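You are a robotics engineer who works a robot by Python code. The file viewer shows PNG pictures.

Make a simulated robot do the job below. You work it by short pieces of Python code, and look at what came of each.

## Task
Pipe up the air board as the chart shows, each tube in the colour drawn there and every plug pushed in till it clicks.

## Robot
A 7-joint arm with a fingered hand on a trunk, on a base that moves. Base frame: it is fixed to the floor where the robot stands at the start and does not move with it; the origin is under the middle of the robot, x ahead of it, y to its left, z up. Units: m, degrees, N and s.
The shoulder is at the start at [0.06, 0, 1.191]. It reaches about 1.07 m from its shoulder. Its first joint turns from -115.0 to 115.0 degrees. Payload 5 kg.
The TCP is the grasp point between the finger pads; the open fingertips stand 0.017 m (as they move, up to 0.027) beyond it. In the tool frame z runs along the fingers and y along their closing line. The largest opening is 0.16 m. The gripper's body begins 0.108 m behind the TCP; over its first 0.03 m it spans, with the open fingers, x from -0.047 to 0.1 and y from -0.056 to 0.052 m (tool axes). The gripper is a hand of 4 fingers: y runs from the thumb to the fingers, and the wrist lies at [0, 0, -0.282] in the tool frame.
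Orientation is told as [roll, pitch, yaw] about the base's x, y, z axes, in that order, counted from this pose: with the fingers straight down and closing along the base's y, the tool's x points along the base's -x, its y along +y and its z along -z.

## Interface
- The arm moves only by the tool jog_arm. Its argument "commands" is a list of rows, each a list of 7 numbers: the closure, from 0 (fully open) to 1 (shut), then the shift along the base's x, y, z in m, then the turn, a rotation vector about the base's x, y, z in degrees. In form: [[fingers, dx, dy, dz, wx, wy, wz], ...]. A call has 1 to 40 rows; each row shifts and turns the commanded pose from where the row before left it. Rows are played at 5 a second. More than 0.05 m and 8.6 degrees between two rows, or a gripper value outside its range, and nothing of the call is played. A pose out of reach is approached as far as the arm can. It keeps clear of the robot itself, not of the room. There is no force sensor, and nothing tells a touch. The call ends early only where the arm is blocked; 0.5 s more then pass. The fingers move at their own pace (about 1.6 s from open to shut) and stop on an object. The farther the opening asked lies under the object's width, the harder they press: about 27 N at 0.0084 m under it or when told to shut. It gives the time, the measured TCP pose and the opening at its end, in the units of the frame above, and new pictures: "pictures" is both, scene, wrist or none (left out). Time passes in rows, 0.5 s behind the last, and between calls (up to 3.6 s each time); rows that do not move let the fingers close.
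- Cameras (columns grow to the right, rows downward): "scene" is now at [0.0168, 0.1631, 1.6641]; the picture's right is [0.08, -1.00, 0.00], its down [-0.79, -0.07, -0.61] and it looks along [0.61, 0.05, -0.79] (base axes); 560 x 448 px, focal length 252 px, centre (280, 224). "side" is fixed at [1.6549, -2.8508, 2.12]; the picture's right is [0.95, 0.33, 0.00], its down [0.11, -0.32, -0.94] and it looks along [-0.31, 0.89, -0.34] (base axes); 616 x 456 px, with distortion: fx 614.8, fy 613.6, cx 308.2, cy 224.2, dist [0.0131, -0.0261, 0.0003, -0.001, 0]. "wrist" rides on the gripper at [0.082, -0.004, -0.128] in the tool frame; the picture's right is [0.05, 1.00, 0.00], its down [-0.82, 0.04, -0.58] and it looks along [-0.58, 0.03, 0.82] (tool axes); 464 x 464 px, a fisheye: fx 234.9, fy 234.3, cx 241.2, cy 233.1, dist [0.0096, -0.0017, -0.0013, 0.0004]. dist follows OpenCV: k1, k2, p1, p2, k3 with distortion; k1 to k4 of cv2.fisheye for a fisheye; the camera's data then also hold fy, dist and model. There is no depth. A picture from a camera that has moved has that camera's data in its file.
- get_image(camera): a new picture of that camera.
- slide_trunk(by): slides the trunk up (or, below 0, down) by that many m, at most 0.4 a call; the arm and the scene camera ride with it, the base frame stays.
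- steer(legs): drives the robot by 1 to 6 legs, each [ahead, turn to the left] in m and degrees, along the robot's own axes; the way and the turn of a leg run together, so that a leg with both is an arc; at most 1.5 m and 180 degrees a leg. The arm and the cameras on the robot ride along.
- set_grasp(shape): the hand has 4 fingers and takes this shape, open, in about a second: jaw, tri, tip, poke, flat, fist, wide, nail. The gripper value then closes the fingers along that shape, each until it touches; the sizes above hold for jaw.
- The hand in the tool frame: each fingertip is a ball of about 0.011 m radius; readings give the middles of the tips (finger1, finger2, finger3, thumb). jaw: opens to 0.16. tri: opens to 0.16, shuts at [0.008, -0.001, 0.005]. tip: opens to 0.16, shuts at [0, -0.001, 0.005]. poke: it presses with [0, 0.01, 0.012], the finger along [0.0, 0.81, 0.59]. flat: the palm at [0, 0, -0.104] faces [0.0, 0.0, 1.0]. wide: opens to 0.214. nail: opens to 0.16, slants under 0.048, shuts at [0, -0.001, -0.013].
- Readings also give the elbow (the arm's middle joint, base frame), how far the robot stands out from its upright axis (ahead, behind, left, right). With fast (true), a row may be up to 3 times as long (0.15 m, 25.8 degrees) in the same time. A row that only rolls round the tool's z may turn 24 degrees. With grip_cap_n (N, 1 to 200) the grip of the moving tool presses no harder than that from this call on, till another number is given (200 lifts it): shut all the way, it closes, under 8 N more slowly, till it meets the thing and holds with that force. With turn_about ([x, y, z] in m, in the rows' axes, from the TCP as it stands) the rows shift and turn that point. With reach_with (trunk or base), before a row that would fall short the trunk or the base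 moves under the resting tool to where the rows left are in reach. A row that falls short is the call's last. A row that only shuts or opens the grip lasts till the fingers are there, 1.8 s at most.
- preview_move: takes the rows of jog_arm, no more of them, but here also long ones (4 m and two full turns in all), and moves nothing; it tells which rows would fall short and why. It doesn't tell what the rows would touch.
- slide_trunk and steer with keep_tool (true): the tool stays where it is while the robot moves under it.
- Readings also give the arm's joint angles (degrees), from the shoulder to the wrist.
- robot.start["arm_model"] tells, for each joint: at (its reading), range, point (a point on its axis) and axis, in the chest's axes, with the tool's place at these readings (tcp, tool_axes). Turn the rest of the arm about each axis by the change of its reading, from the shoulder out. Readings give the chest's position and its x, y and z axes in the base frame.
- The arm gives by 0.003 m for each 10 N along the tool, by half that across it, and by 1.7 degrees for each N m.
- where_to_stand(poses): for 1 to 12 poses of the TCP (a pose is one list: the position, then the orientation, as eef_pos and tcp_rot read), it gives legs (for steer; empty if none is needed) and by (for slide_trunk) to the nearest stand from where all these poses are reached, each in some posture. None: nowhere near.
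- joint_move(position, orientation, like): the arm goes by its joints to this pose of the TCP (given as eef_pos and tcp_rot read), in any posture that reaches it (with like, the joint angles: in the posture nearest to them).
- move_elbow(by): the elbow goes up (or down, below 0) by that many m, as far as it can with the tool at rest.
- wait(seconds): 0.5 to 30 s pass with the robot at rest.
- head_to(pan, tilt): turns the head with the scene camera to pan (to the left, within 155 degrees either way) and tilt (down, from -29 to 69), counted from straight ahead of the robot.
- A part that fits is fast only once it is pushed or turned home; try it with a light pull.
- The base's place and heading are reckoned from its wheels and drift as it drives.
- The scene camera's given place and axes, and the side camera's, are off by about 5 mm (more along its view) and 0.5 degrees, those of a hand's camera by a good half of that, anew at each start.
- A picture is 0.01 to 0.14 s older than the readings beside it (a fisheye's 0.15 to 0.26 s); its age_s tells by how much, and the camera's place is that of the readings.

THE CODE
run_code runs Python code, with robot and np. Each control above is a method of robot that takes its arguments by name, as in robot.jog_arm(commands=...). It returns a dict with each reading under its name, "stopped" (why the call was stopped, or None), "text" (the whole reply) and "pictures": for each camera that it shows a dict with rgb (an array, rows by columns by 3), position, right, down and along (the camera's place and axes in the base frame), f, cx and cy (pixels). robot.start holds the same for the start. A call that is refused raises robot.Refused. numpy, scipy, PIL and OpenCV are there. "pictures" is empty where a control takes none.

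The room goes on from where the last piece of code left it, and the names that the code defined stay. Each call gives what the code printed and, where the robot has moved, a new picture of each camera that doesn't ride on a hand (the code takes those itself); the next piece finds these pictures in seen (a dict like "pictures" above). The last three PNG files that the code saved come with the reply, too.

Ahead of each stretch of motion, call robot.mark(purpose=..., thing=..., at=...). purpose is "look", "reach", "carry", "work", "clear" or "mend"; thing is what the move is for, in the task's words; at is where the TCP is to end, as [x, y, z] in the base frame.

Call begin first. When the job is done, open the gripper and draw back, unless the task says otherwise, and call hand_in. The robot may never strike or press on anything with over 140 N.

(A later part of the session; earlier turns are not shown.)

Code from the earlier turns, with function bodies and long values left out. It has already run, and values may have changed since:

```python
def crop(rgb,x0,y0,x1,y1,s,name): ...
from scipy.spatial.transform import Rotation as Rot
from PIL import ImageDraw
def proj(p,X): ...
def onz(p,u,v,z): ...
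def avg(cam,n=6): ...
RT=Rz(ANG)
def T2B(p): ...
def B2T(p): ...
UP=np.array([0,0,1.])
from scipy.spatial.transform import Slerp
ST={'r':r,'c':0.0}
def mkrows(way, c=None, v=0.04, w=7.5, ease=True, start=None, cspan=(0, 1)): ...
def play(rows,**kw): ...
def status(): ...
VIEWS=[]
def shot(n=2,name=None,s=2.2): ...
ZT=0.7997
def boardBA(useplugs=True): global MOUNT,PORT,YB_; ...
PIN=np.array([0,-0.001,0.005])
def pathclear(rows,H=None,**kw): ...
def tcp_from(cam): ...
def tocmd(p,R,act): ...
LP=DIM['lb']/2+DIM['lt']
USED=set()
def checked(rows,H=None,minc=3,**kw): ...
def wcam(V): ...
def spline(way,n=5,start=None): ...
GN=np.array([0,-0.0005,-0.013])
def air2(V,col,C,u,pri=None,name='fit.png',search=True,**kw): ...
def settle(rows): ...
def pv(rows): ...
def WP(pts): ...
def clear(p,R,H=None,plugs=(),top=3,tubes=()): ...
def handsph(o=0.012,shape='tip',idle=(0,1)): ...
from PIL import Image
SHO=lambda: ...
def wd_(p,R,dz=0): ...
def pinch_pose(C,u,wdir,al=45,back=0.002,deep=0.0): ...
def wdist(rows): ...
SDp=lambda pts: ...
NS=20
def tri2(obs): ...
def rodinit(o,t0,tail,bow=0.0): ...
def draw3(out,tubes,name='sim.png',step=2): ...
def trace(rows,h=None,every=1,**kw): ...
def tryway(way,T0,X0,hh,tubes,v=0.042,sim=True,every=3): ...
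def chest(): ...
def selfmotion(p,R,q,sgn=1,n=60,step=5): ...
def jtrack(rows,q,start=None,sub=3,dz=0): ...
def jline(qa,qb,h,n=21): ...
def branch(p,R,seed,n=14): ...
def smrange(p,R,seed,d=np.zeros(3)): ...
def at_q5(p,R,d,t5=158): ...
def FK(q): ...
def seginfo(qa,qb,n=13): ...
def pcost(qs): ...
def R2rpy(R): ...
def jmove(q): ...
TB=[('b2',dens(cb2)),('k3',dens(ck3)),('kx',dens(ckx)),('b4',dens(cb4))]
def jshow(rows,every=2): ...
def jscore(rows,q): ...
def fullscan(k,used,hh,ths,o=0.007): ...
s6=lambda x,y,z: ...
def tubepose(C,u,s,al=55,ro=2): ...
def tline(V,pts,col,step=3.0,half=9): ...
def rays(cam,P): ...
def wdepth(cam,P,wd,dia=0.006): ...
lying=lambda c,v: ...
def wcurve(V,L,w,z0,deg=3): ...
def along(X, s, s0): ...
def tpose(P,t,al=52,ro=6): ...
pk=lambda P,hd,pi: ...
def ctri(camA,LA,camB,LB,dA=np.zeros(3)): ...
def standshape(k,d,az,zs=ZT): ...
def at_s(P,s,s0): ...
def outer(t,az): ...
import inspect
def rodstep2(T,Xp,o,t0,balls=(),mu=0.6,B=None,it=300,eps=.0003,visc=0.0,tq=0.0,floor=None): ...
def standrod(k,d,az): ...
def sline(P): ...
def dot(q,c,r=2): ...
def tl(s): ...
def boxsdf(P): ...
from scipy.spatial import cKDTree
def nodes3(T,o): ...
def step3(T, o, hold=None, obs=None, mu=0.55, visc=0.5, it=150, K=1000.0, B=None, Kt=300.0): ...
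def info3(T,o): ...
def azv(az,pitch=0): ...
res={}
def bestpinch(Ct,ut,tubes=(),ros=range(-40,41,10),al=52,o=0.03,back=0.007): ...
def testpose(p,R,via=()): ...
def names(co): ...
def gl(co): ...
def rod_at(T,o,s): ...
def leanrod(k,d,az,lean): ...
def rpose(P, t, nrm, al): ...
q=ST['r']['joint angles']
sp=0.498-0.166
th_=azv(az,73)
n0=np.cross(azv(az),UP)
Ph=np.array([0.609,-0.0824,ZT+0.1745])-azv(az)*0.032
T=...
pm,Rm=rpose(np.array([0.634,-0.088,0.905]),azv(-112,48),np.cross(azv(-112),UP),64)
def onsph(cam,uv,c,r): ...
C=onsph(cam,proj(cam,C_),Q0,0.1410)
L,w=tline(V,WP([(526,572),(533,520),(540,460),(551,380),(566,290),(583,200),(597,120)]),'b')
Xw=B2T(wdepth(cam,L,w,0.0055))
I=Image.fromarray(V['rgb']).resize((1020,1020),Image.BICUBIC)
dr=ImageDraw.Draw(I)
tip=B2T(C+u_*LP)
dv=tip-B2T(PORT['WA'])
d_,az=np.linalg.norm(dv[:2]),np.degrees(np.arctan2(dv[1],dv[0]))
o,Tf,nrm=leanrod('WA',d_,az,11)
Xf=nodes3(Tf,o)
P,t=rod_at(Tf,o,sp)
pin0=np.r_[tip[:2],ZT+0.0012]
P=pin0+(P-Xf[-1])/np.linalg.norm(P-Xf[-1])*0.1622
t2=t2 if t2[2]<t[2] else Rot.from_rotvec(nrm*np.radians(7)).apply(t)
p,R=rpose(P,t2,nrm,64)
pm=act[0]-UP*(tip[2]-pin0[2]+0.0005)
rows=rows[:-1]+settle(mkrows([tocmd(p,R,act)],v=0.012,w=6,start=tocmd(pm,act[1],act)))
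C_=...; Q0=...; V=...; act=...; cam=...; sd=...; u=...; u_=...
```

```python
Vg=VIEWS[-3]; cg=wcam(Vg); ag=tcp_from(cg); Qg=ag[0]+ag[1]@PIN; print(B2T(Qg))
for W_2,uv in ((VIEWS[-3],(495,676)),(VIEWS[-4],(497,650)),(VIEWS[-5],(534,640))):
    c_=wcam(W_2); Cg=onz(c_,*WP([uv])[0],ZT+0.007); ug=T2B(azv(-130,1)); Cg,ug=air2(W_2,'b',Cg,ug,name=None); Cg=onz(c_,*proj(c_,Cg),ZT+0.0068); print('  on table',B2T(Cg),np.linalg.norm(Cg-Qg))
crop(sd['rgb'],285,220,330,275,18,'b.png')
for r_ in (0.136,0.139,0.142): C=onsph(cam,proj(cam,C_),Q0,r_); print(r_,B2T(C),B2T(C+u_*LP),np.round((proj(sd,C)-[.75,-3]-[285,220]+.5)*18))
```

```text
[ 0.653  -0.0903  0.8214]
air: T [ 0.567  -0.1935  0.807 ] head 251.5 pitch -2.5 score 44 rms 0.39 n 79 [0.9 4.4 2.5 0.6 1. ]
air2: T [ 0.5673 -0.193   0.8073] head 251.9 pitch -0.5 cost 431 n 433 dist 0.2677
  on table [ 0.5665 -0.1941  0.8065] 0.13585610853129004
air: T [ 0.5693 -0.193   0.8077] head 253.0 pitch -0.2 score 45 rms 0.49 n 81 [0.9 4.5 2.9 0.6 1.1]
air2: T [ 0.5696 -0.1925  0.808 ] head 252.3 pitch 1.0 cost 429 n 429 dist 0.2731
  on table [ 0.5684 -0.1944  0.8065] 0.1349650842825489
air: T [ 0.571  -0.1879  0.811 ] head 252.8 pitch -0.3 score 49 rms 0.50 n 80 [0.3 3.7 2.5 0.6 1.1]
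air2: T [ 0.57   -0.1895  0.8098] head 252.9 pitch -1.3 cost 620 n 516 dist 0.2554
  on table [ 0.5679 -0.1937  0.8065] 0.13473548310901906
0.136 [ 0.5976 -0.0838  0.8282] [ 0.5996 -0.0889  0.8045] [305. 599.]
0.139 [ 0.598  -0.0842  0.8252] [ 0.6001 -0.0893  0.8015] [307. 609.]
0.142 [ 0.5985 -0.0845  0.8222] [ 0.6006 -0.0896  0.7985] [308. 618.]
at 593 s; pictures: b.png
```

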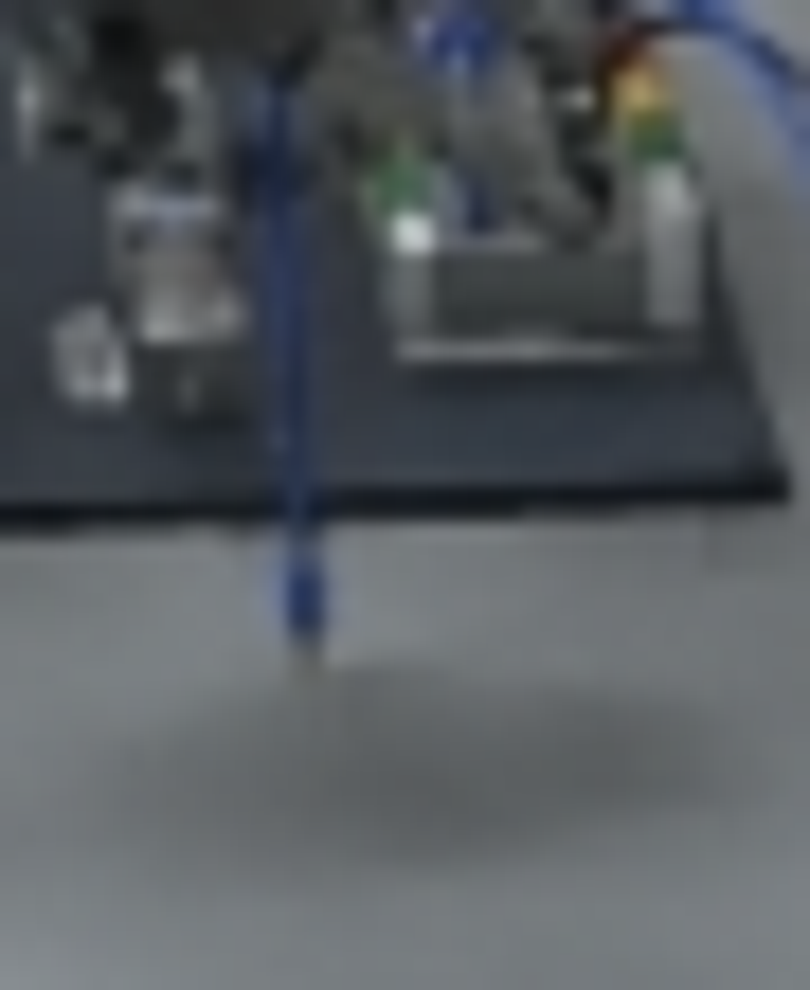

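```python
sp=0.498-0.160; C=onsph(cam,proj(cam,C_),Q0,0.1355); tip=B2T(C+u_*LP); dv=tip-B2T(PORT['WA']); d_,az=np.linalg.norm(dv[:2]),np.degrees(np.arctan2(dv[1],dv[0])); print(tip,d_,az)
o,Tf,nrm=leanrod('WA',d_,az,10); Xf=nodes3(Tf,o); P,t=rod_at(Tf,o,sp); print(np.round(Xf[-1],4),np.round(P,4),np.linalg.norm(P-Xf[-1]),info3(Tf,o))
pin0=np.r_[tip[:2],ZT+0.0006]; P=pin0+(P-Xf[-1])/np.linalg.norm(P-Xf[-1])*0.1565; d=T2B(P)-Q0; print(B2T(d))
dz=-(tip[2]-pin0[2]+0.001); c=ST['c']
rows=[[c,0,0,float(dz),0,0,0],[c]+list(map(float,(d-UP*dz)*.5))+[0,0,0],[c]+list(map(float,(d-UP*dz)*.5))+[0,0,0],[c,0,0,0,0,0,0]]
play(rows); status(); V=shot(3,'w.png'); cam=wcam(V); act=tcp_from(cam); Q0=act[0]+act[1]@PIN
u=T2B(Tf[-1]); C_,u_=air2(V,'b',T2B(pin0)-u*LP,u); C=onz(cam,*proj(cam,C_),ZT+0.0006-u_[2]*LP); print(B2T(C),B2T(C+u_*LP),np.linalg.norm(C+u_*LP-Q0))
```

```text
[ 0.5996 -0.0889  0.805 ] 0.2687124911068861 -105.64136827233143
[ 0.5994 -0.0889  0.8026] [ 0.5865 -0.0472  0.9547] 0.1582355764453942 plug [ 0.596 -0.085  0.827] span 0.269 pitch 79 az -48 top [0.611 0.06  1.019]
[-0.0051 -0.0037 -0.0074]
t 594.0 tcp [0.5579 0.182  0.9562] T [ 0.5847 -0.0505  0.9562] rot [13.3, 37.6, -75.7] open 0.0 | meas-cmd mm [-0.7  1.   1.7] deg [ 0.33  0.18 -0.09] q [98.2, 97.8, 72.9, 130.9, 109.1, -55.9, -126.6]
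air: T [ 0.5905 -0.0866  0.8354] head 310.4 pitch 75.4 score 35 rms 0.37 n 75 [0.9 0.4 5.2 0.7 0.8]
air2: T [ 0.5909 -0.087   0.8332] head 309.2 pitch 75.0 cost 148 n 261 dist 0.2747
[ 0.5924 -0.0881  0.8238] [ 0.5941 -0.0942  0.8003] 0.15792655680600842
at 594 s; pictures: scene, side, w.png, fit.png
```

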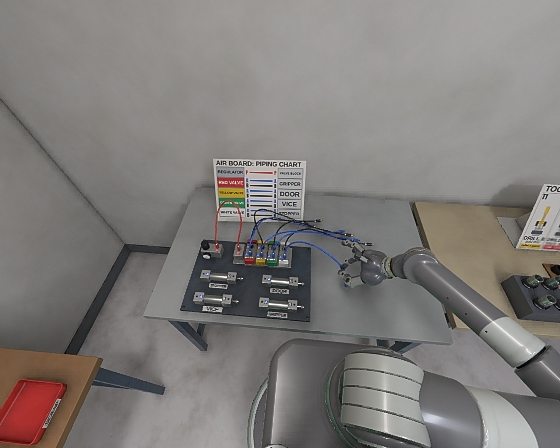

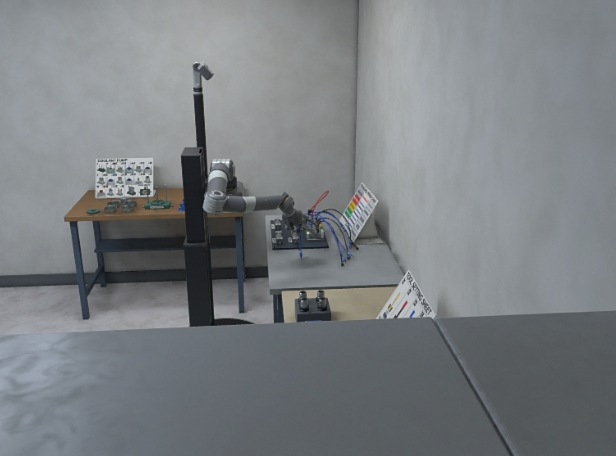

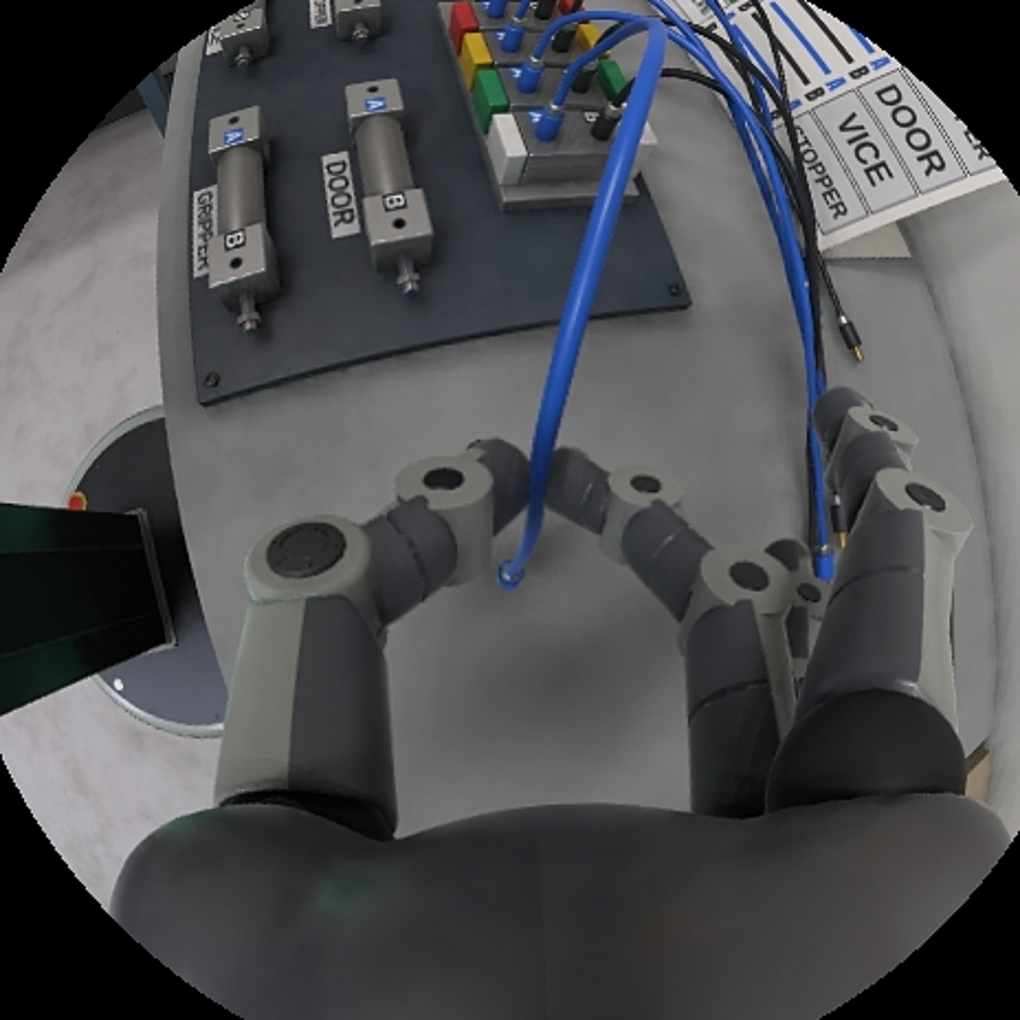

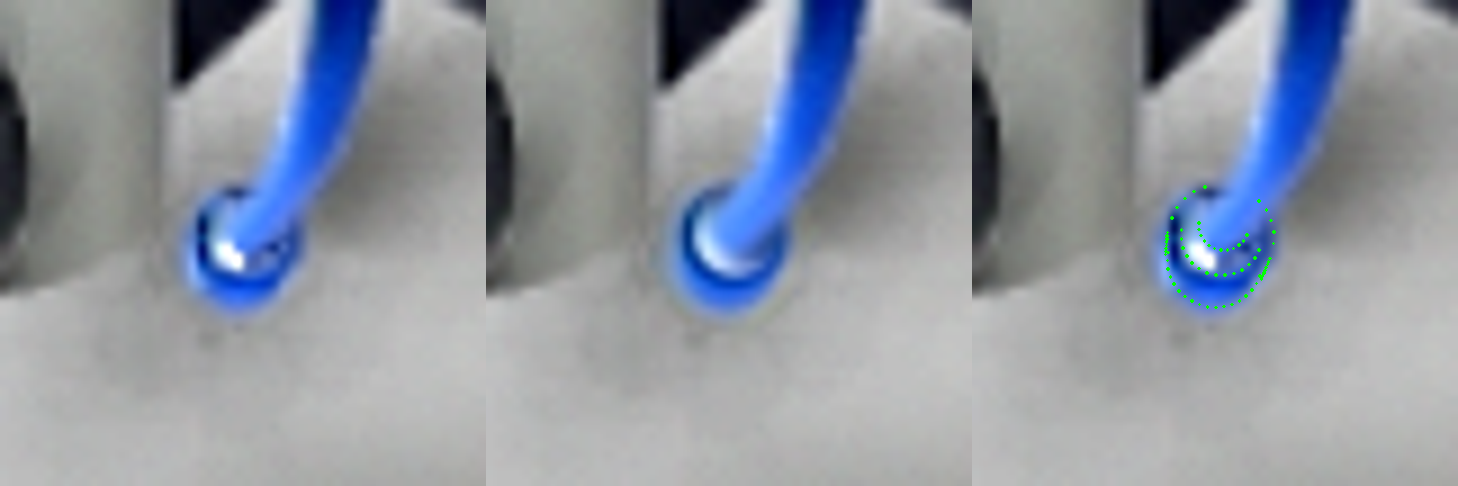

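```python
play([[1,0,0,-0.0035,0,0,0],[1,0,0,0,0,0,0]]); status(); V=shot(3); cam=wcam(V); act=tcp_from(cam); Q0=act[0]+act[1]@PIN
C_,u_=air2(V,'b',C,u_); C=onz(cam,*proj(cam,C_),ZT+0.0006-u_[2]*LP); print(B2T(C),B2T(C+u_*LP),np.linalg.norm(C+u_*LP-Q0),B2T(Q0))
```

```text
t 594.8 tcp [0.5593 0.1811 0.9519] T [ 0.5856 -0.0518  0.9519] rot [13.2, 37.6, -75.7] open 0.0 | meas-cmd mm [0.7 0.1 0.9] deg [ 0.31  0.26 -0.03] q [98.1, 98.1, 72.5, 130.6, 108.7, -55.7, -126.8]
air: T [ 0.5907 -0.0936  0.8224] head 271.9 pitch 86.6 score 37 rms 0.45 n 73 [1.  0.4 5.9 0.9 0.7]
air2: T [ 0.5901 -0.0931  0.8223] head 249.0 pitch 87.1 cost 150 n 266 dist 0.2821
[ 0.5897 -0.0927  0.8246] [ 0.5889 -0.0936  0.8003] 0.15374237965225357 [ 0.5864 -0.0483  0.9472]
at 595 s; pictures: scene, side, fit.png
```

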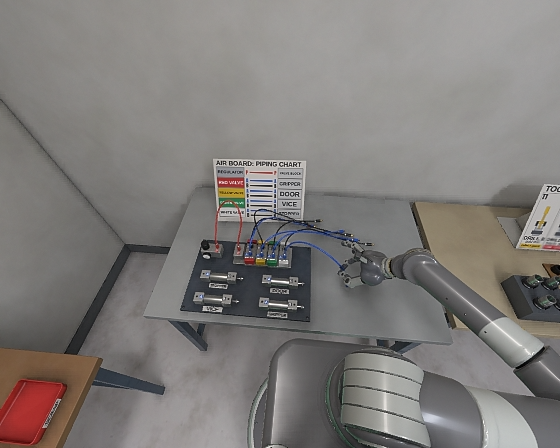

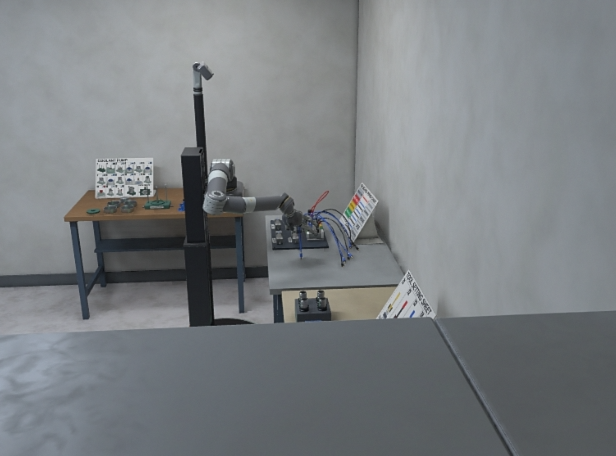

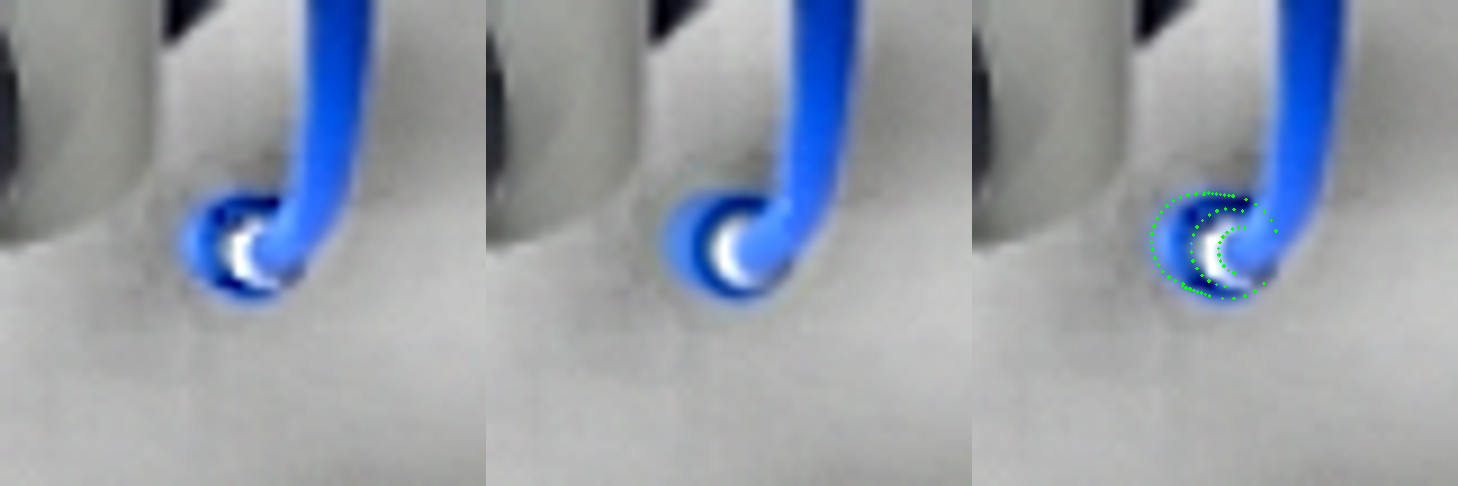

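```python
def sliderows(k,pin0,sp,act,lean=9,pre=0.010,al=50,out=0.0015,sb=0.030,co=0.87,dp=-2):
    dv=pin0-B2T(PORT[k]); d_,az=np.linalg.norm(dv[:2]),np.degrees(np.arctan2(dv[1],dv[0])); o,Tf,nrm=leanrod(k,d_,az,lean); Xf=nodes3(Tf,o); print('span %.3f az %.0f'%(d_,az),info3(Tf,o))
    Rp=Rot.from_rotvec(nrm*np.radians(dp)); 
    if (Rp.apply(Tf[-1])@azv(az)-Tf[-1]@azv(az))*dp>0: Rp=Rp.inv()
    pt=lambda s:pin0+Rp.apply(rod_at(Tf,o,0.498-s)[0]-Xf[-1])+azv(az)*out
    uf=Rp.apply(Tf[-1]); Q=B2T(act[0]+act[1]@PIN); Ls=0.498-sp; print('free point',np.round(pt(Ls),4),'held',np.round(Q,4))
    p1,R1=rpose(pt(sb),uf,nrm,al); slr=Slerp([0,1],Rot.from_matrix([act[1],R1])); Q1=Q+np.cross(azv(az),UP)*pre
    way=[(Q1,0,1)] if pre else []; s1=Ls-0.010; s3=sb+0.006; s2=(s1+s3)/2-0.002
    way+=[(Q1+(pt(s1)-pt(Ls))+(pt(Ls)-Q1)*0.4,.08,co),(pt(s2),.55,co),(pt(s3),.96,co),(pt(sb),1,co)]
    rows=[]; pp_,Rq=ST['cmd']
    for Qw,f_,c in way:
        R_=slr(f_).as_matrix(); p_,R_=tocmd(T2B(Qw)-R_@PIN,R_,act); rows.append([c]+list(map(float,p_-pp_))+list(map(float,np.degrees(Rot.from_matrix(R_@Rq.T).as_rotvec())))); pp_,Rq=p_,R_
    rows.append([1,0,0,0,0,0,0]); print([(round(float(np.linalg.norm(r[1:4])),4),round(float(np.linalg.norm(r[4:])),1)) for r in rows],'end',np.round(pt(sb),4)); return rows,p1
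pin0=B2T(C+u_*LP); rows,p1=sliderows('WA',pin0,sp,act); print(pathclear(rows,tubes=TB),jscore(rows,ST['r']['joint angles']))
```

```text
span 0.276 az -108 plug [ 0.587 -0.089  0.827] span 0.276 pitch 78 az -65 top [0.61  0.06  1.019]
free point [ 0.5834 -0.043   0.9499] held [ 0.5864 -0.0483  0.9472]
[(0.01, 0.0), (0.0088, 0.3), (0.0569, 1.8), (0.055, 1.6), (0.006, 0.2), (0.0, 0.0)] end [ 0.5861 -0.0885  0.8295]
((9.8, 'table', 'thn'), 4) q6 53 err 0.000 q1max 102 q5max 107 elz 1.16-1.24
at 595 s; pictures: none, as the robot has not moved
```

```python
robot.mark(purpose='reach',thing='blue tube plug (WHITE VALVE A to STOPPER A)',at=[float(x) for x in p1])
play(rows,grip_cap_n=10,fast=True); status(); t=np.array(ST['r']['fingertips']); print('pad distance %.1f'%(np.linalg.norm(t[1]-t[3])*1e3)); V=shot(3,'w.png')
```

```text
t 597.4 tcp [0.5759 0.1448 0.8333] T [ 0.5867 -0.0917  0.8333] rot [11.5, 38.7, -79.8] open 0.0 | meas-cmd mm [1.9 1.1 0. ] deg [-0.12  0.03  0.18] q [101.5, 108.7, 62.4, 118.2, 104.1, -53.4, -139.5]
pad distance 19.4
at 598 s; pictures: scene, side, w.png
```

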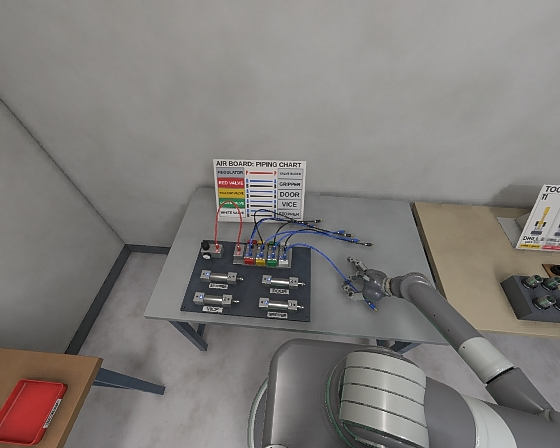

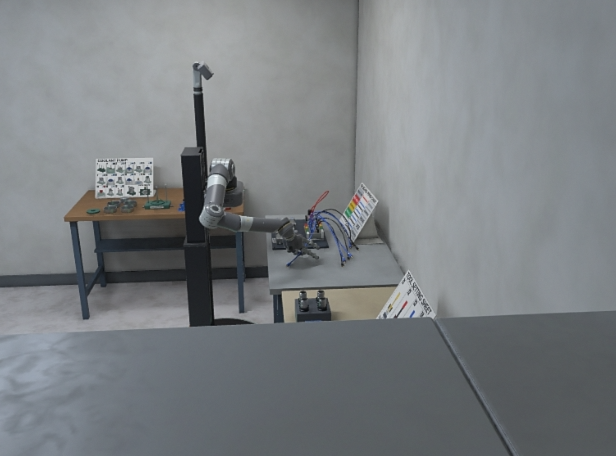

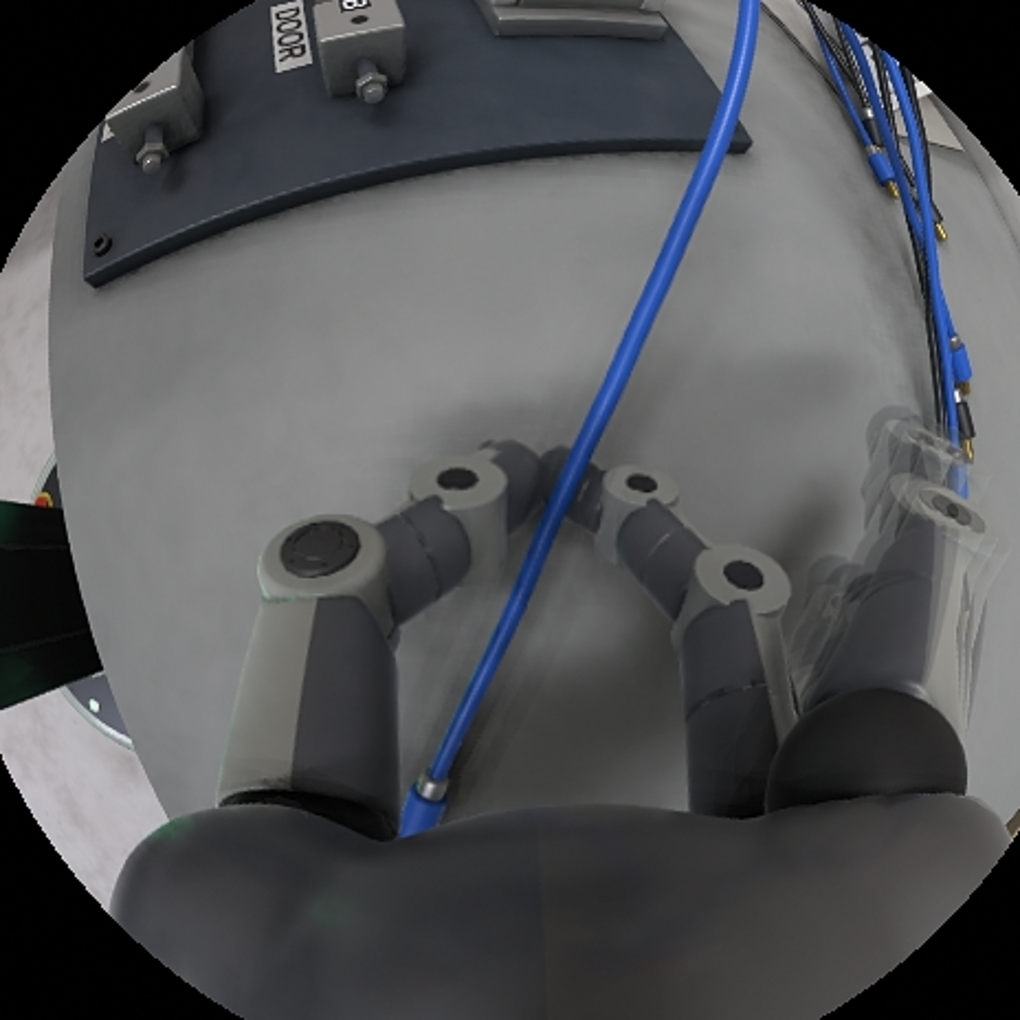

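```python
print(GN)
idx=[]
for i,W_3 in enumerate(VIEWS):
    t=W_3.get('tips')
    if t is not None and t[1][2]<-0.004 and np.linalg.norm(t[1]-t[3])<0.05: idx.append(i); print(i,W_3['open'],np.round(t[1],4),np.round(t[3],4),round(np.linalg.norm(t[1]-t[3])*1e3,1),np.round(B2T(W_3['eef'][0]),3),np.round(W_3['eef'][1][2,2],2))
print(len(VIEWS))
```

```text
[ 0.     -0.0005 -0.013 ]
13 0.023 [ 0.      0.0219 -0.0123] [-0.0004 -0.0246 -0.0146] 46.6 [ 0.466 -0.146  0.854] -0.8
14 0.0235 [ 0.      0.0219 -0.0123] [-0.0004 -0.0246 -0.0146] 46.6 [ 0.462 -0.143  0.811] -1.0
15 0.0235 [ 0.      0.0219 -0.0123] [-0.0004 -0.0246 -0.0146] 46.6 [ 0.464 -0.145  0.799] -1.0
16 0.0085 [-0.0002  0.0121 -0.0121] [ 0.0001 -0.0187 -0.0142] 30.9 [ 0.464 -0.145  0.8  ] -1.0
17 0.0083 [-0.0002  0.0121 -0.0121] [-0.0002 -0.0175 -0.0135] 29.6 [ 0.463 -0.144  0.83 ] -1.0
18 0.0067 [ 0.0004  0.0127 -0.0115] [-0.0002 -0.0175 -0.0135] 30.3 [ 0.463 -0.144  0.83 ] -1.0
19 0.0059 [ 0.0004  0.0127 -0.0115] [-0.0004 -0.0177 -0.014 ] 30.5 [ 0.463 -0.144  0.83 ] -1.0
20 0.0052 [ 0.0003  0.0123 -0.0118] [-0.0004 -0.0177 -0.014 ] 30.1 [ 0.457 -0.112  0.811] -0.92
21 0.0053 [-0.0006  0.0119 -0.012 ] [-0.0004 -0.0177 -0.014 ] 29.7 [ 0.456 -0.11   0.809] -0.77
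22 0.0019 [-0.0002  0.0124 -0.0109] [ 0.0001 -0.017  -0.0128] 29.5 [ 0.455 -0.111  0.819] -0.76
23 0.0019 [-0.0002  0.0124 -0.0109] [ 0.0001 -0.017  -0.0128] 29.5 [ 0.486 -0.081  0.875] -0.97
24 0.0021 [-0.0002  0.0124 -0.0109] [ 0.0001 -0.017  -0.0128] 29.5 [0.588 0.139 0.973] -0.91
25 0.0004 [-0.0003  0.0122 -0.0101] [ 0.0001 -0.0164 -0.0149] 29.0 [0.639 0.218 0.974] -0.77
26 0.0004 [-0.0003  0.0122 -0.0101] [ 0.0001 -0.0164 -0.0149] 29.0 [0.639 0.218 0.974] -0.77
48 0.0047 [-0.0007  0.0115 -0.0112] [ 0.0002 -0.0167 -0.0132] 28.3 [ 0.451 -0.026  0.808] -1.0
49 0.0046 [-0.0007  0.0115 -0.0112] [ 0.0002 -0.0167 -0.0132] 28.3 [ 0.356 -0.032  0.801] -1.0
61 0.0068 [-0.0008  0.0113 -0.0128] [-0.0006 -0.0182 -0.014 ] 29.5 [ 0.847 -0.43   0.816] -1.0
62 0.0062 [ 0.      0.0104 -0.0113] [-0.0006 -0.0182 -0.014 ] 28.7 [ 0.357 -0.389  0.802] -0.96
111 0.0076 [ 0.0003  0.0122 -0.0126] [ 0.0004 -0.0182 -0.0136] 30.4 [ 0.547 -0.007  0.816] -1.0
112 0.0065 [ 0.0003  0.0122 -0.0126] [ 0.0002 -0.0169 -0.0133] 29.1 [ 0.355 -0.164  0.801] -1.0
137 0.0013 [ 0.0001  0.0081 -0.0138] [-0.0005 -0.0124 -0.0154] 20.6 [ 0.542 -0.225  0.815] -1.0
138 0.0013 [ 0.0001  0.0081 -0.0138] [-0.0005 -0.0124 -0.0154] 20.6 [ 0.542 -0.225  0.815] -1.0
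139 0.0238 [-0.0008  0.0231 -0.0118] [ 0.0006 -0.0255 -0.0138] 48.7 [ 0.548 -0.233  0.84 ] -1.0
140 0.0035 [ 0.0003  0.0113 -0.0122] [ 0.0001 -0.015  -0.0145] 26.4 [ 0.575 -0.21   0.808] -1.0
141 0.0036 [ 0.0003  0.0113 -0.0122] [ 0.0001 -0.015  -0.0145] 26.4 [ 0.373 -0.173  0.802] -1.0
153 0.0047 [ 0.0001  0.0111 -0.0117] [ 0.0005 -0.0179 -0.0146] 29.1 [ 0.355 -0.197  0.8  ] -1.0
165 0.0074 [ 0.0002  0.0125 -0.012 ] [ 0.0005 -0.0194 -0.0138] 32.0 [ 0.812 -0.318  0.814] -1.0
166 0.0057 [-0.0001  0.0111 -0.0119] [-0.0003 -0.0179 -0.0136] 29.1 [ 0.357 -0.201  0.801] -1.0
179 0.0049 [ 0.      0.0107 -0.0122] [ 0.0005 -0.0174 -0.014 ] 28.2 [ 0.357 -0.367  0.799] -1.0
193 0.0072 [-0.0007  0.0118 -0.0114] [ 0.0008 -0.0175 -0.0149] 29.5 [ 0.355 -0.249  0.801] -1.0
220
at 598 s; pictures: none, as the robot has not moved
```

```python
ims=[np.array(Image.fromarray(VIEWS[i]['rgb'][170:300,180:310]).resize((390,390),Image.BICUBIC)) for i in (15,16,17,19,20,21,22,24,25,26,111,165)]
Image.fromarray(np.vstack([np.hstack(ims[i*4:i*4+4]) for i in range(3)])).save('a.png')
```

```text
at 598 s; pictures: a.png
```

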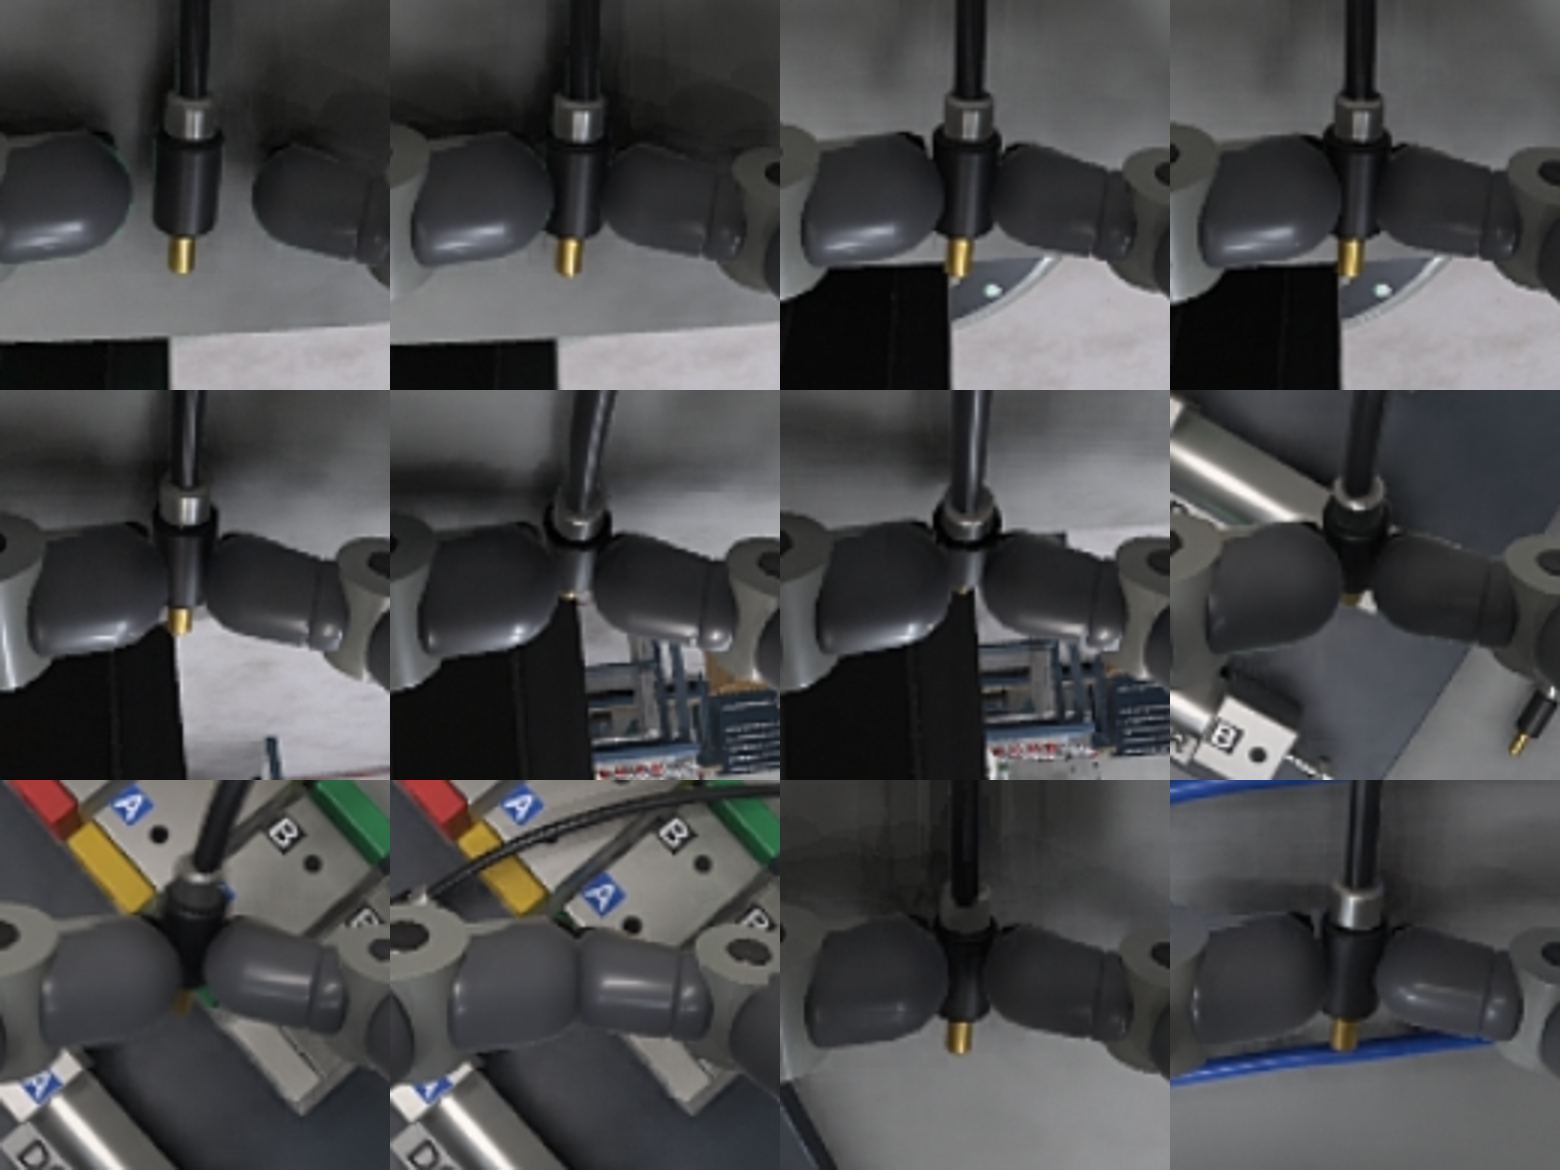

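```python
def bestpinch(Ct,ut,tubes=(),ros=range(-40,41,10),al=52,o=0.03,back=0.007,top=3):
    out=[]
    for ro in ros:
        C_,u_=T2B(Ct),T2B(ut); wd=Rot.from_rotvec(u_*np.radians(ro)).apply(UP); p,R=pinch_pose(C_,u_,wd,al,back)
        c=clear(p,R,handsph(o),plugs=USED,tubes=tubes,top=1)[0]; out.append((c,ro,wd_(p,R)))
    return sorted(out,reverse=True)[:top]
for az in (128,133,138,143,150,158,168):
    o,T,X=standrod('WA',0.41,az)
    for i in range(3): T=step3(T,o,hold=(0.34,o*[1,1,0]+azv(az)*0.28+UP*0.885,azv(az,28)))
    for i in range(16): T=step3(T,o,visc=3.0,mu=0.45)
    res[az]=T; print(az,info3(T,o),bestpinch(nodes3(T,o)[-2],T[-1],top=2))
```

```text
128 plug [0.417 0.469 0.811] span 0.415 pitch 27 az 132 top [0.612 0.244 0.962] [((-5.7, 'table', 'f2n'), -20, 0.498), ((-8.3, 'plate', 'thn'), -10, 0.528)]
133 plug [0.391 0.439 0.788] span 0.409 pitch 36 az 138 top [0.618 0.224 0.956] [((-9.7, 'table', 'thn'), -30, 0.459), ((-10.6, 'table', 'f1k1'), -40, 0.441)]
138 plug [0.386 0.413 0.777] span 0.393 pitch 44 az 141 top [0.599 0.235 0.958] [((-4.6, 'table', 'th0'), -30, 0.451), ((-8.2, 'table', 'th0'), -20, 0.476)]
143 plug [0.379 0.385 0.761] span 0.379 pitch 52 az 144 top [0.611 0.215 0.957] [((1.5, 'table', 'f10'), -30, 0.445), ((-0.1, 'table', 'thk1'), -20, 0.469)]
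150 plug [0.371 0.342 0.738] span 0.359 pitch 60 az 151 top [0.605 0.209 0.954] [((12.4, 'table', 'f10'), -20, 0.456), ((8.8, 'table', 'thn'), -10, 0.483)]
158 plug [0.364 0.292 0.715] span 0.342 pitch 65 az 159 top [0.597 0.2   0.949] [((19.2, 'table', 'thn'), -10, 0.46), ((15.2, 'table', 'thn'), 0, 0.487)]
168 plug [0.359 0.235 0.697] span 0.328 pitch 69 az 168 top [0.591 0.187 0.945] [((23.8, 'table', 'thn'), 0, 0.452), ((19.7, 'table', 'thn'), 10, 0.478)]
at 598 s; pictures: none, as the robot has not moved
```

```python
def archrod(k,k2,obs=None,n=14):
    o=B2T(PORT[k]+UP*0.029); e=B2T(PORT[k2]); dv=e-o; az=np.degrees(np.arctan2(dv[1],dv[0])); d=np.linalg.norm(dv[:2]); _,T,_=standrod(k,max(d,.2),az)
    for i in range(n): T=step3(T,o,hold=(0.48,e+UP*0.011+(UP*0.04*max(0,1-i/5)),-UP,3.0),visc=0.5,obs=obs,mu=0.1)
    return nodes3(T,o)[:NS+1]
def densT(P,h=0.002): s=sline(P); x=np.arange(0,s[-1],h); return np.stack([np.interp(x,s,P[:,j]) for j in range(3)],1)
def tree(Ps,sag=0.0): return cKDTree(np.vstack([densT(P-np.outer(np.sin(np.linspace(0,np.pi,len(P)))**2*sag,UP)) for P in Ps]))
AR={}
for k,k2 in (('WA','stA'),('GA','viA'),('GB','viB'),('WB','stB')):
    AR[k]=archrod(k,k2); print(k,np.round(AR[k][::2],3).tolist())
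def drape(k,az,Ps,sag=0.02,rad=0.25,mu=0.45):
    o,T,X=standrod(k,0.30,az); ob=tree(Ps,sag)
    for i in range(4): T=step3(T,o,hold=(0.34,o*[1,1,0]+azv(az)*0.15+UP*1.14,azv(az,0)))
    for f_ in np.linspace(0,1,16): T=step3(T,o,hold=(0.34,o*[1,1,0]+azv(az)*(0.15+(rad-.15)*np.sin(f_*np.pi/2))+UP*(1.14-0.17*f_),azv(az,40*f_)),obs=ob,mu=mu,visc=1.0)
    for i in range(40): T=step3(T,o,visc=12.0 if i<25 else 4,mu=mu,obs=ob,it=80)
    print(k,az,info3(T,o),bestpinch(nodes3(T,o)[-2],T[-1],top=1)); return T
for az in (160,175,-170): drape('GA',az,[AR['WA']])
for az in (165,180): drape('GB',az,[AR['WA'],AR['GA']])
for az in (165,180): drape('WB',az,[AR['WA'],AR['GA'],AR['GB']])
for k in ('YA','YB','RA','RB'):
    for az in (180,-165): drape(k,az,list(AR.values()))
```

```text
WA [[0.672, 0.17, 0.886], [0.668, 0.182, 0.93], [0.659, 0.211, 0.963], [0.647, 0.249, 0.985], [0.634, 0.291, 0.997], [0.62, 0.334, 1.001], [0.606, 0.377, 0.999], [0.593, 0.419, 0.989], [0.581, 0.457, 0.967], [0.572, 0.485, 0.932], [0.57, 0.491, 0.888]]
GA [[0.672, 0.218, 0.886], [0.664, 0.228, 0.93], [0.647, 0.253, 0.963], [0.623, 0.285, 0.985], [0.598, 0.32, 0.997], [0.571, 0.357, 1.002], [0.544, 0.394, 1.0], [0.519, 0.43, 0.989], [0.495, 0.462, 0.967], [0.479, 0.485, 0.932], [0.474, 0.491, 0.888]]
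GB [[0.71, 0.218, 0.886], [0.705, 0.222, 0.931], [0.689, 0.232, 0.972], [0.663, 0.248, 1.006], [0.629, 0.27, 1.027], [0.591, 0.294, 1.035], [0.553, 0.318, 1.029], [0.52, 0.34, 1.008], [0.493, 0.356, 0.975], [0.478, 0.366, 0.933], [0.475, 0.368, 0.888]]
WB [[0.71, 0.17, 0.886], [0.708, 0.173, 0.932], [0.701, 0.183, 0.975], [0.687, 0.203, 1.013], [0.666, 0.234, 1.039], [0.64, 0.27, 1.049], [0.615, 0.306, 1.04], [0.593, 0.336, 1.015], [0.579, 0.357, 0.977], [0.572, 0.367, 0.933], [0.571, 0.369, 0.888]]
GA 160 plug [0.389 0.318 0.777] span 0.313 pitch 57 az 171 top [0.622 0.254 0.991] [((-8.9, 'table', 'th0'), 10, 0.48)]
GA 175 plug [0.385 0.243 0.767] span 0.300 pitch 60 az 178 top [0.616 0.228 0.991] [((-4.8, 'table', 'f10'), 10, 0.417)]
GA -170 plug [0.388 0.169 0.771] span 0.300 pitch 61 az -173 top [0.617 0.205 0.993] [((-4.4, 'table', 'f10'), 20, 0.381)]
GB 165 plug [0.385 0.303 0.774] span 0.350 pitch 54 az 166 top [0.631 0.239 0.979] [((-4.7, 'table', 'thk1'), 0, 0.44)]
GB 180 plug [0.381 0.219 0.762] span 0.341 pitch 59 az 178 top [0.624 0.214 0.975] [((-0.9, 'table', 'f10'), 10, 0.402)]
WB 165 plug [0.375 0.254 0.753] span 0.359 pitch 58 az 167 top [0.617 0.194 0.962] [((8.0, 'table', 'thk1'), 0, 0.414)]
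WB 180 plug [0.371 0.17  0.744] span 0.351 pitch 61 az 180 top [0.613 0.17  0.96 ] [((9.9, 'table', 'thk1'), 20, 0.408)]
YA 180 plug [0.405 0.287 0.812] span 0.278 pitch 62 az -167 top [0.585 0.297 1.024] [((-0.9, 'table', 'thn'), 10, 0.403)]
YA -165 plug [0.39  0.194 0.777] span 0.302 pitch 59 az -165 top [0.595 0.247 0.997] [((-2.7, 'table', 'th0'), 20, 0.385)]
YB 180 plug [0.417 0.269 0.818] span 0.306 pitch 57 az -177 top [0.613 0.272 1.02 ] [((-2.2, 'grbar', 'f10'), 0, 0.38)]
YB -165 plug [0.414 0.188 0.815] span 0.321 pitch 51 az -166 top [0.638 0.246 1.01 ] [((-2.1, 'table', 'thn'), 20, 0.38)]
RA 180 plug [0.395 0.347 0.789] span 0.285 pitch 70 az -162 top [0.566 0.354 1.002] [((-6.3, 'table', 'thn'), 20, 0.48)]
RA -165 plug [0.403 0.257 0.81 ] span 0.284 pitch 65 az -157 top [0.574 0.306 1.022] [((-2.1, 'table', 'thn'), 20, 0.392)]
RB 180 plug [0.424 0.321 0.825] span 0.292 pitch 72 az -176 top [0.578 0.33  1.02 ] [((2.4, 'plate', 'thn'), 10, 0.442)]
RB -165 plug [0.437 0.256 0.828] span 0.289 pitch 63 az -156 top [0.594 0.308 1.028] [((1.7, 'plate', 'thn'), 20, 0.391)]
at 598 s; pictures: none, as the robot has not moved
```

```python
V=shot(3); cam=wcam(V); act=tcp_from(cam); Q0=B2T(act[0]+act[1]@PIN)
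Cf=onz(cam,*WP([(432,790)])[0],ZT+0.013); print('ferrule',B2T(Cf),np.linalg.norm(B2T(Cf)-Q0-UP*0.01),Q0)
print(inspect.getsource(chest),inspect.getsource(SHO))
Tn=res[158]; o=B2T(PORT['WA']+UP*0.029); print(np.round(nodes3(Tn,o)[12:],3))
```

```text
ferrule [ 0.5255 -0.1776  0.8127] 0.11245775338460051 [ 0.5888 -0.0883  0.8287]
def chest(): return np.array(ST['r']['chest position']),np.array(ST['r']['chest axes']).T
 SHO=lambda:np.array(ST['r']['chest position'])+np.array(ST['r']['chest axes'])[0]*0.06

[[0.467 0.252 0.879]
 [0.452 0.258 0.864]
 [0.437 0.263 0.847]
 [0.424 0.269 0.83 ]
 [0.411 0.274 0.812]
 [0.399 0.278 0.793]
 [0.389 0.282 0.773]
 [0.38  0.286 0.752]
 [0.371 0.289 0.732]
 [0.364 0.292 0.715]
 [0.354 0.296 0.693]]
at 601 s; pictures: none, as the robot has not moved
```

```python
def hpose(Pt,az,pitch,ro=0):
    # pinch point at Pt; camera toward the port; tool z pitched `pitch` from the outward horizontal
    t=azv(az,pitch-52); n=Rot.from_rotvec(t*np.radians(ro)).apply(np.cross(azv(az),UP)); return rpose(np.array(Pt,float),t,n,52)
def pol(o,az,r,z): return o*[1,1,0]+azv(az)*r+UP*z
sh=0.455-0.114
way=[hpose(pol(o,-128,0.275,0.905),-125,100),hpose(pol(o,-155,0.275,0.905),-150,88),hpose(pol(o,-182,0.275,0.895),-178,92),hpose(pol(o,-200,0.28,0.865),-198,100),hpose(pol(o,-205,0.288,0.832),-205,106)]
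st=(ST['cmd'][0]+UP*0.07,ST['cmd'][1]); rows=mkrows(spline(way,start=st),v=0.036,w=7,start=st); q=ST['r']['joint angles']
tr=jtrack(rows,q,start=st,dz=0.07); print(len(rows),max(e for _,e,_ in tr)); 
T=standrod('WA',0.40,-112)[1]; p,R=st
for i in range(5): T=step3(T,o,hold=(sh,B2T(p+R@(PIN-[0,0,.008])),UP,0.0),visc=1.0)
for i,row in enumerate(rows):
    p=p+row[1:4]; R=Rot.from_rotvec(np.radians(row[4:7])).as_matrix()@R; H_=B2T(p+R@(PIN-[0,0,.008]))
    for j in range(2): T=step3(T,o,hold=(sh,H_,UP,0.0),visc=1.0)
    X=nodes3(T,o); Pd=T2B(densT(X[:13],0.004))
    print(i,np.round(H_,3),'tip',np.round(X[-1],3),'slope %.0f'%-np.degrees(np.arcsin(rod_at(T,o,sh)[1][2])),np.round(tr[i][0]),wd_(p,R,0.07),clear(p,R,handsph(0.02 if i==len(rows)-1 else 0.0),top=1,tubes=[('own',Pd)]))
for i in range(20): T=step3(T,o,visc=3.0,mu=0.45)
print(info3(T,o),bestpinch(nodes3(T,o)[-2],T[-1]))
```

```text
19 9.313261812426307e-05
0 [ 0.576 -0.091  0.906] tip [ 0.526 -0.197  0.801] slope 37 [ 101.  107.   61.  121.  100.  -53. -132.] 0.454 [(54.6, 'own', 'f2k1')]
1 [ 0.562 -0.086  0.908] tip [ 0.526 -0.196  0.801] slope 38 [  98.  103.   61.  125.   92.  -54. -117.] 0.429 [(54.8, 'own', 'th0')]
2 [ 0.547 -0.08   0.91 ] tip [ 0.525 -0.191  0.801] slope 38 [  95.  100.   60.  129.   87.  -58. -103.] 0.407 [(51.9, 'own', 'thk1')]
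3 [ 0.532 -0.071  0.911] tip [ 0.518 -0.182  0.801] slope 38 [ 91.  97.  60. 132.  84. -64. -88.] 0.388 [(49.2, 'own', 'thk1')]
4 [ 0.514 -0.058  0.912] tip [ 0.504 -0.168  0.801] slope 39 [ 86.  96.  59. 135.  83. -70. -74.] 0.371 [(46.9, 'own', 'thk1')]
5 [ 0.495 -0.041  0.913] tip [ 0.483 -0.15   0.801] slope 40 [ 80.  94.  58. 138.  83. -76. -59.] 0.355 [(45.1, 'own', 'thk1')]
6 [ 0.475 -0.02   0.914] tip [ 0.457 -0.127  0.801] slope 40 [ 74.  94.  57. 140.  84. -81. -43.] 0.342 [(43.8, 'own', 'thk1')]
7 [0.455 0.004 0.914] tip [ 0.429 -0.101  0.801] slope 41 [ 68.  94.  57. 141.  85. -86. -28.] 0.333 [(43.0, 'own', 'thk1')]
8 [0.436 0.031 0.914] tip [ 0.393 -0.05   0.786] slope 44 [ 62.  95.  56. 142.  87. -89. -13.] 0.326 [(43.6, 'own', 'thk1')]
9 [0.42  0.06  0.913] tip [0.363 0.004 0.778] slope 46 [ 56.  97.  56. 143.  88. -92.   1.] 0.323 [(43.7, 'own', 'cam')]
10 [0.409 0.09  0.911] tip [0.344 0.048 0.775] slope 47 [ 50.  99.  56. 143.  88. -94.  15.] 0.324 [(43.7, 'own', 'cam')]
11 [0.401 0.12  0.909] tip [0.331 0.088 0.773] slope 47 [ 45. 101.  57. 142.  87. -96.  27.] 0.327 [(45.0, 'own', 'cam')]
12 [0.397 0.151 0.906] tip [0.324 0.128 0.77 ] slope 48 [ 39. 103.  58. 141.  86. -98.  39.] 0.335 [(46.5, 'own', 'cam')]
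13 [0.397 0.18  0.903] tip [0.323 0.167 0.766] slope 48 [  34.  105.   59.  139.   86. -100.   51.] 0.347 [(46.6, 'own', 'thk1')]
14 [0.4   0.21  0.898] tip [0.325 0.204 0.761] slope 49 [  28.  106.   61.  136.   86. -102.   62.] 0.364 [(45.9, 'grBh', 'f10')]
15 [0.404 0.238 0.89 ] tip [0.329 0.24  0.752] slope 49 [  21.  107.   62.  133.   86. -104.   72.] 0.386 [(45.7, 'grBh', 'f10')]
16 [0.407 0.263 0.876] tip [0.333 0.273 0.738] slope 48 [  15.  109.   62.  128.   85. -107.   83.] 0.412 [(43.0, 'grAh', 'th0')]
17 [0.409 0.283 0.853] tip [0.333 0.302 0.717] slope 47 [   8.  111.   61.  123.   85. -110.   92.] 0.444 [(20.9, 'plate', 'thn')]
18 [0.409 0.293 0.84 ] tip [0.335 0.319 0.705] slope 46 [   4.  112.   61.  119.   85. -112.   97.] 0.462 [(7.2, 'plate', 'thn')]
plug [0.359 0.311 0.712] span 0.355 pitch 63 az 156 top [0.616 0.195 0.942] [((23.3, 'table', 'thn'), -10, 0.474), ((19.6, 'table', 'thn'), 0, 0.502), ((15.0, 'table', 'f10'), -20, 0.45)]
at 601 s; pictures: none, as the robot has not moved
```

```python
way=[hpose(pol(o,-128,0.275,0.898),-125,98),hpose(pol(o,-155,0.272,0.895),-150,85),hpose(pol(o,-182,0.274,0.89),-178,90),hpose(pol(o,-200,0.28,0.865),-198,100),hpose(pol(o,-206,0.290,0.836),-206,106)]
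robot.mark(purpose='carry',thing='blue tube: hang its plug over the table edge for a grip on the plug',at=[float(x) for x in way[-1][0]])
p0=np.array(ST['r']['eef_pos']); r=robot.slide_trunk(by=0.07); ST['r']=r; print(r['stopped'],np.array(r['eef_pos'])-p0); ST['cmd']=(ST['cmd'][0]+UP*0.07,ST['cmd'][1]); status()
V=shot(1,'w0.png')
rows=settle(mkrows(spline(way),v=0.036,w=7)); t=pv(rows); print(t,wdist(rows),jscore(rows,ST['r']['joint angles']),pathclear(rows,H=handsph(0.004),plugs=USED))
I_=V['rgb'].astype(int); blue=((I_[...,2]-I_[...,0])>60); print('blue px in the crook',blue[200:250,225:285].sum())
```

```text
None [-0.0004  0.0004  0.0706]
t 602.7 tcp [0.5755 0.1452 0.9039] T [ 0.5865 -0.0912  0.9039] rot [11.5, 38.7, -79.8] open 0.0 | meas-cmd mm [1.5 1.5 0.6] deg [-0.12  0.03  0.18] q [101.9, 109.4, 62.7, 118.1, 103.9, -54.2, -139.3]
every row is in reach (0.344, 10, 0.465) q6 54 err 0.000 q1max 101 q5max 99 elz 1.22-1.32 ((11.8, 'plate', 'thn'), 19)
blue px in the crook 369
at 604 s; pictures: scene, side, w0.png
```

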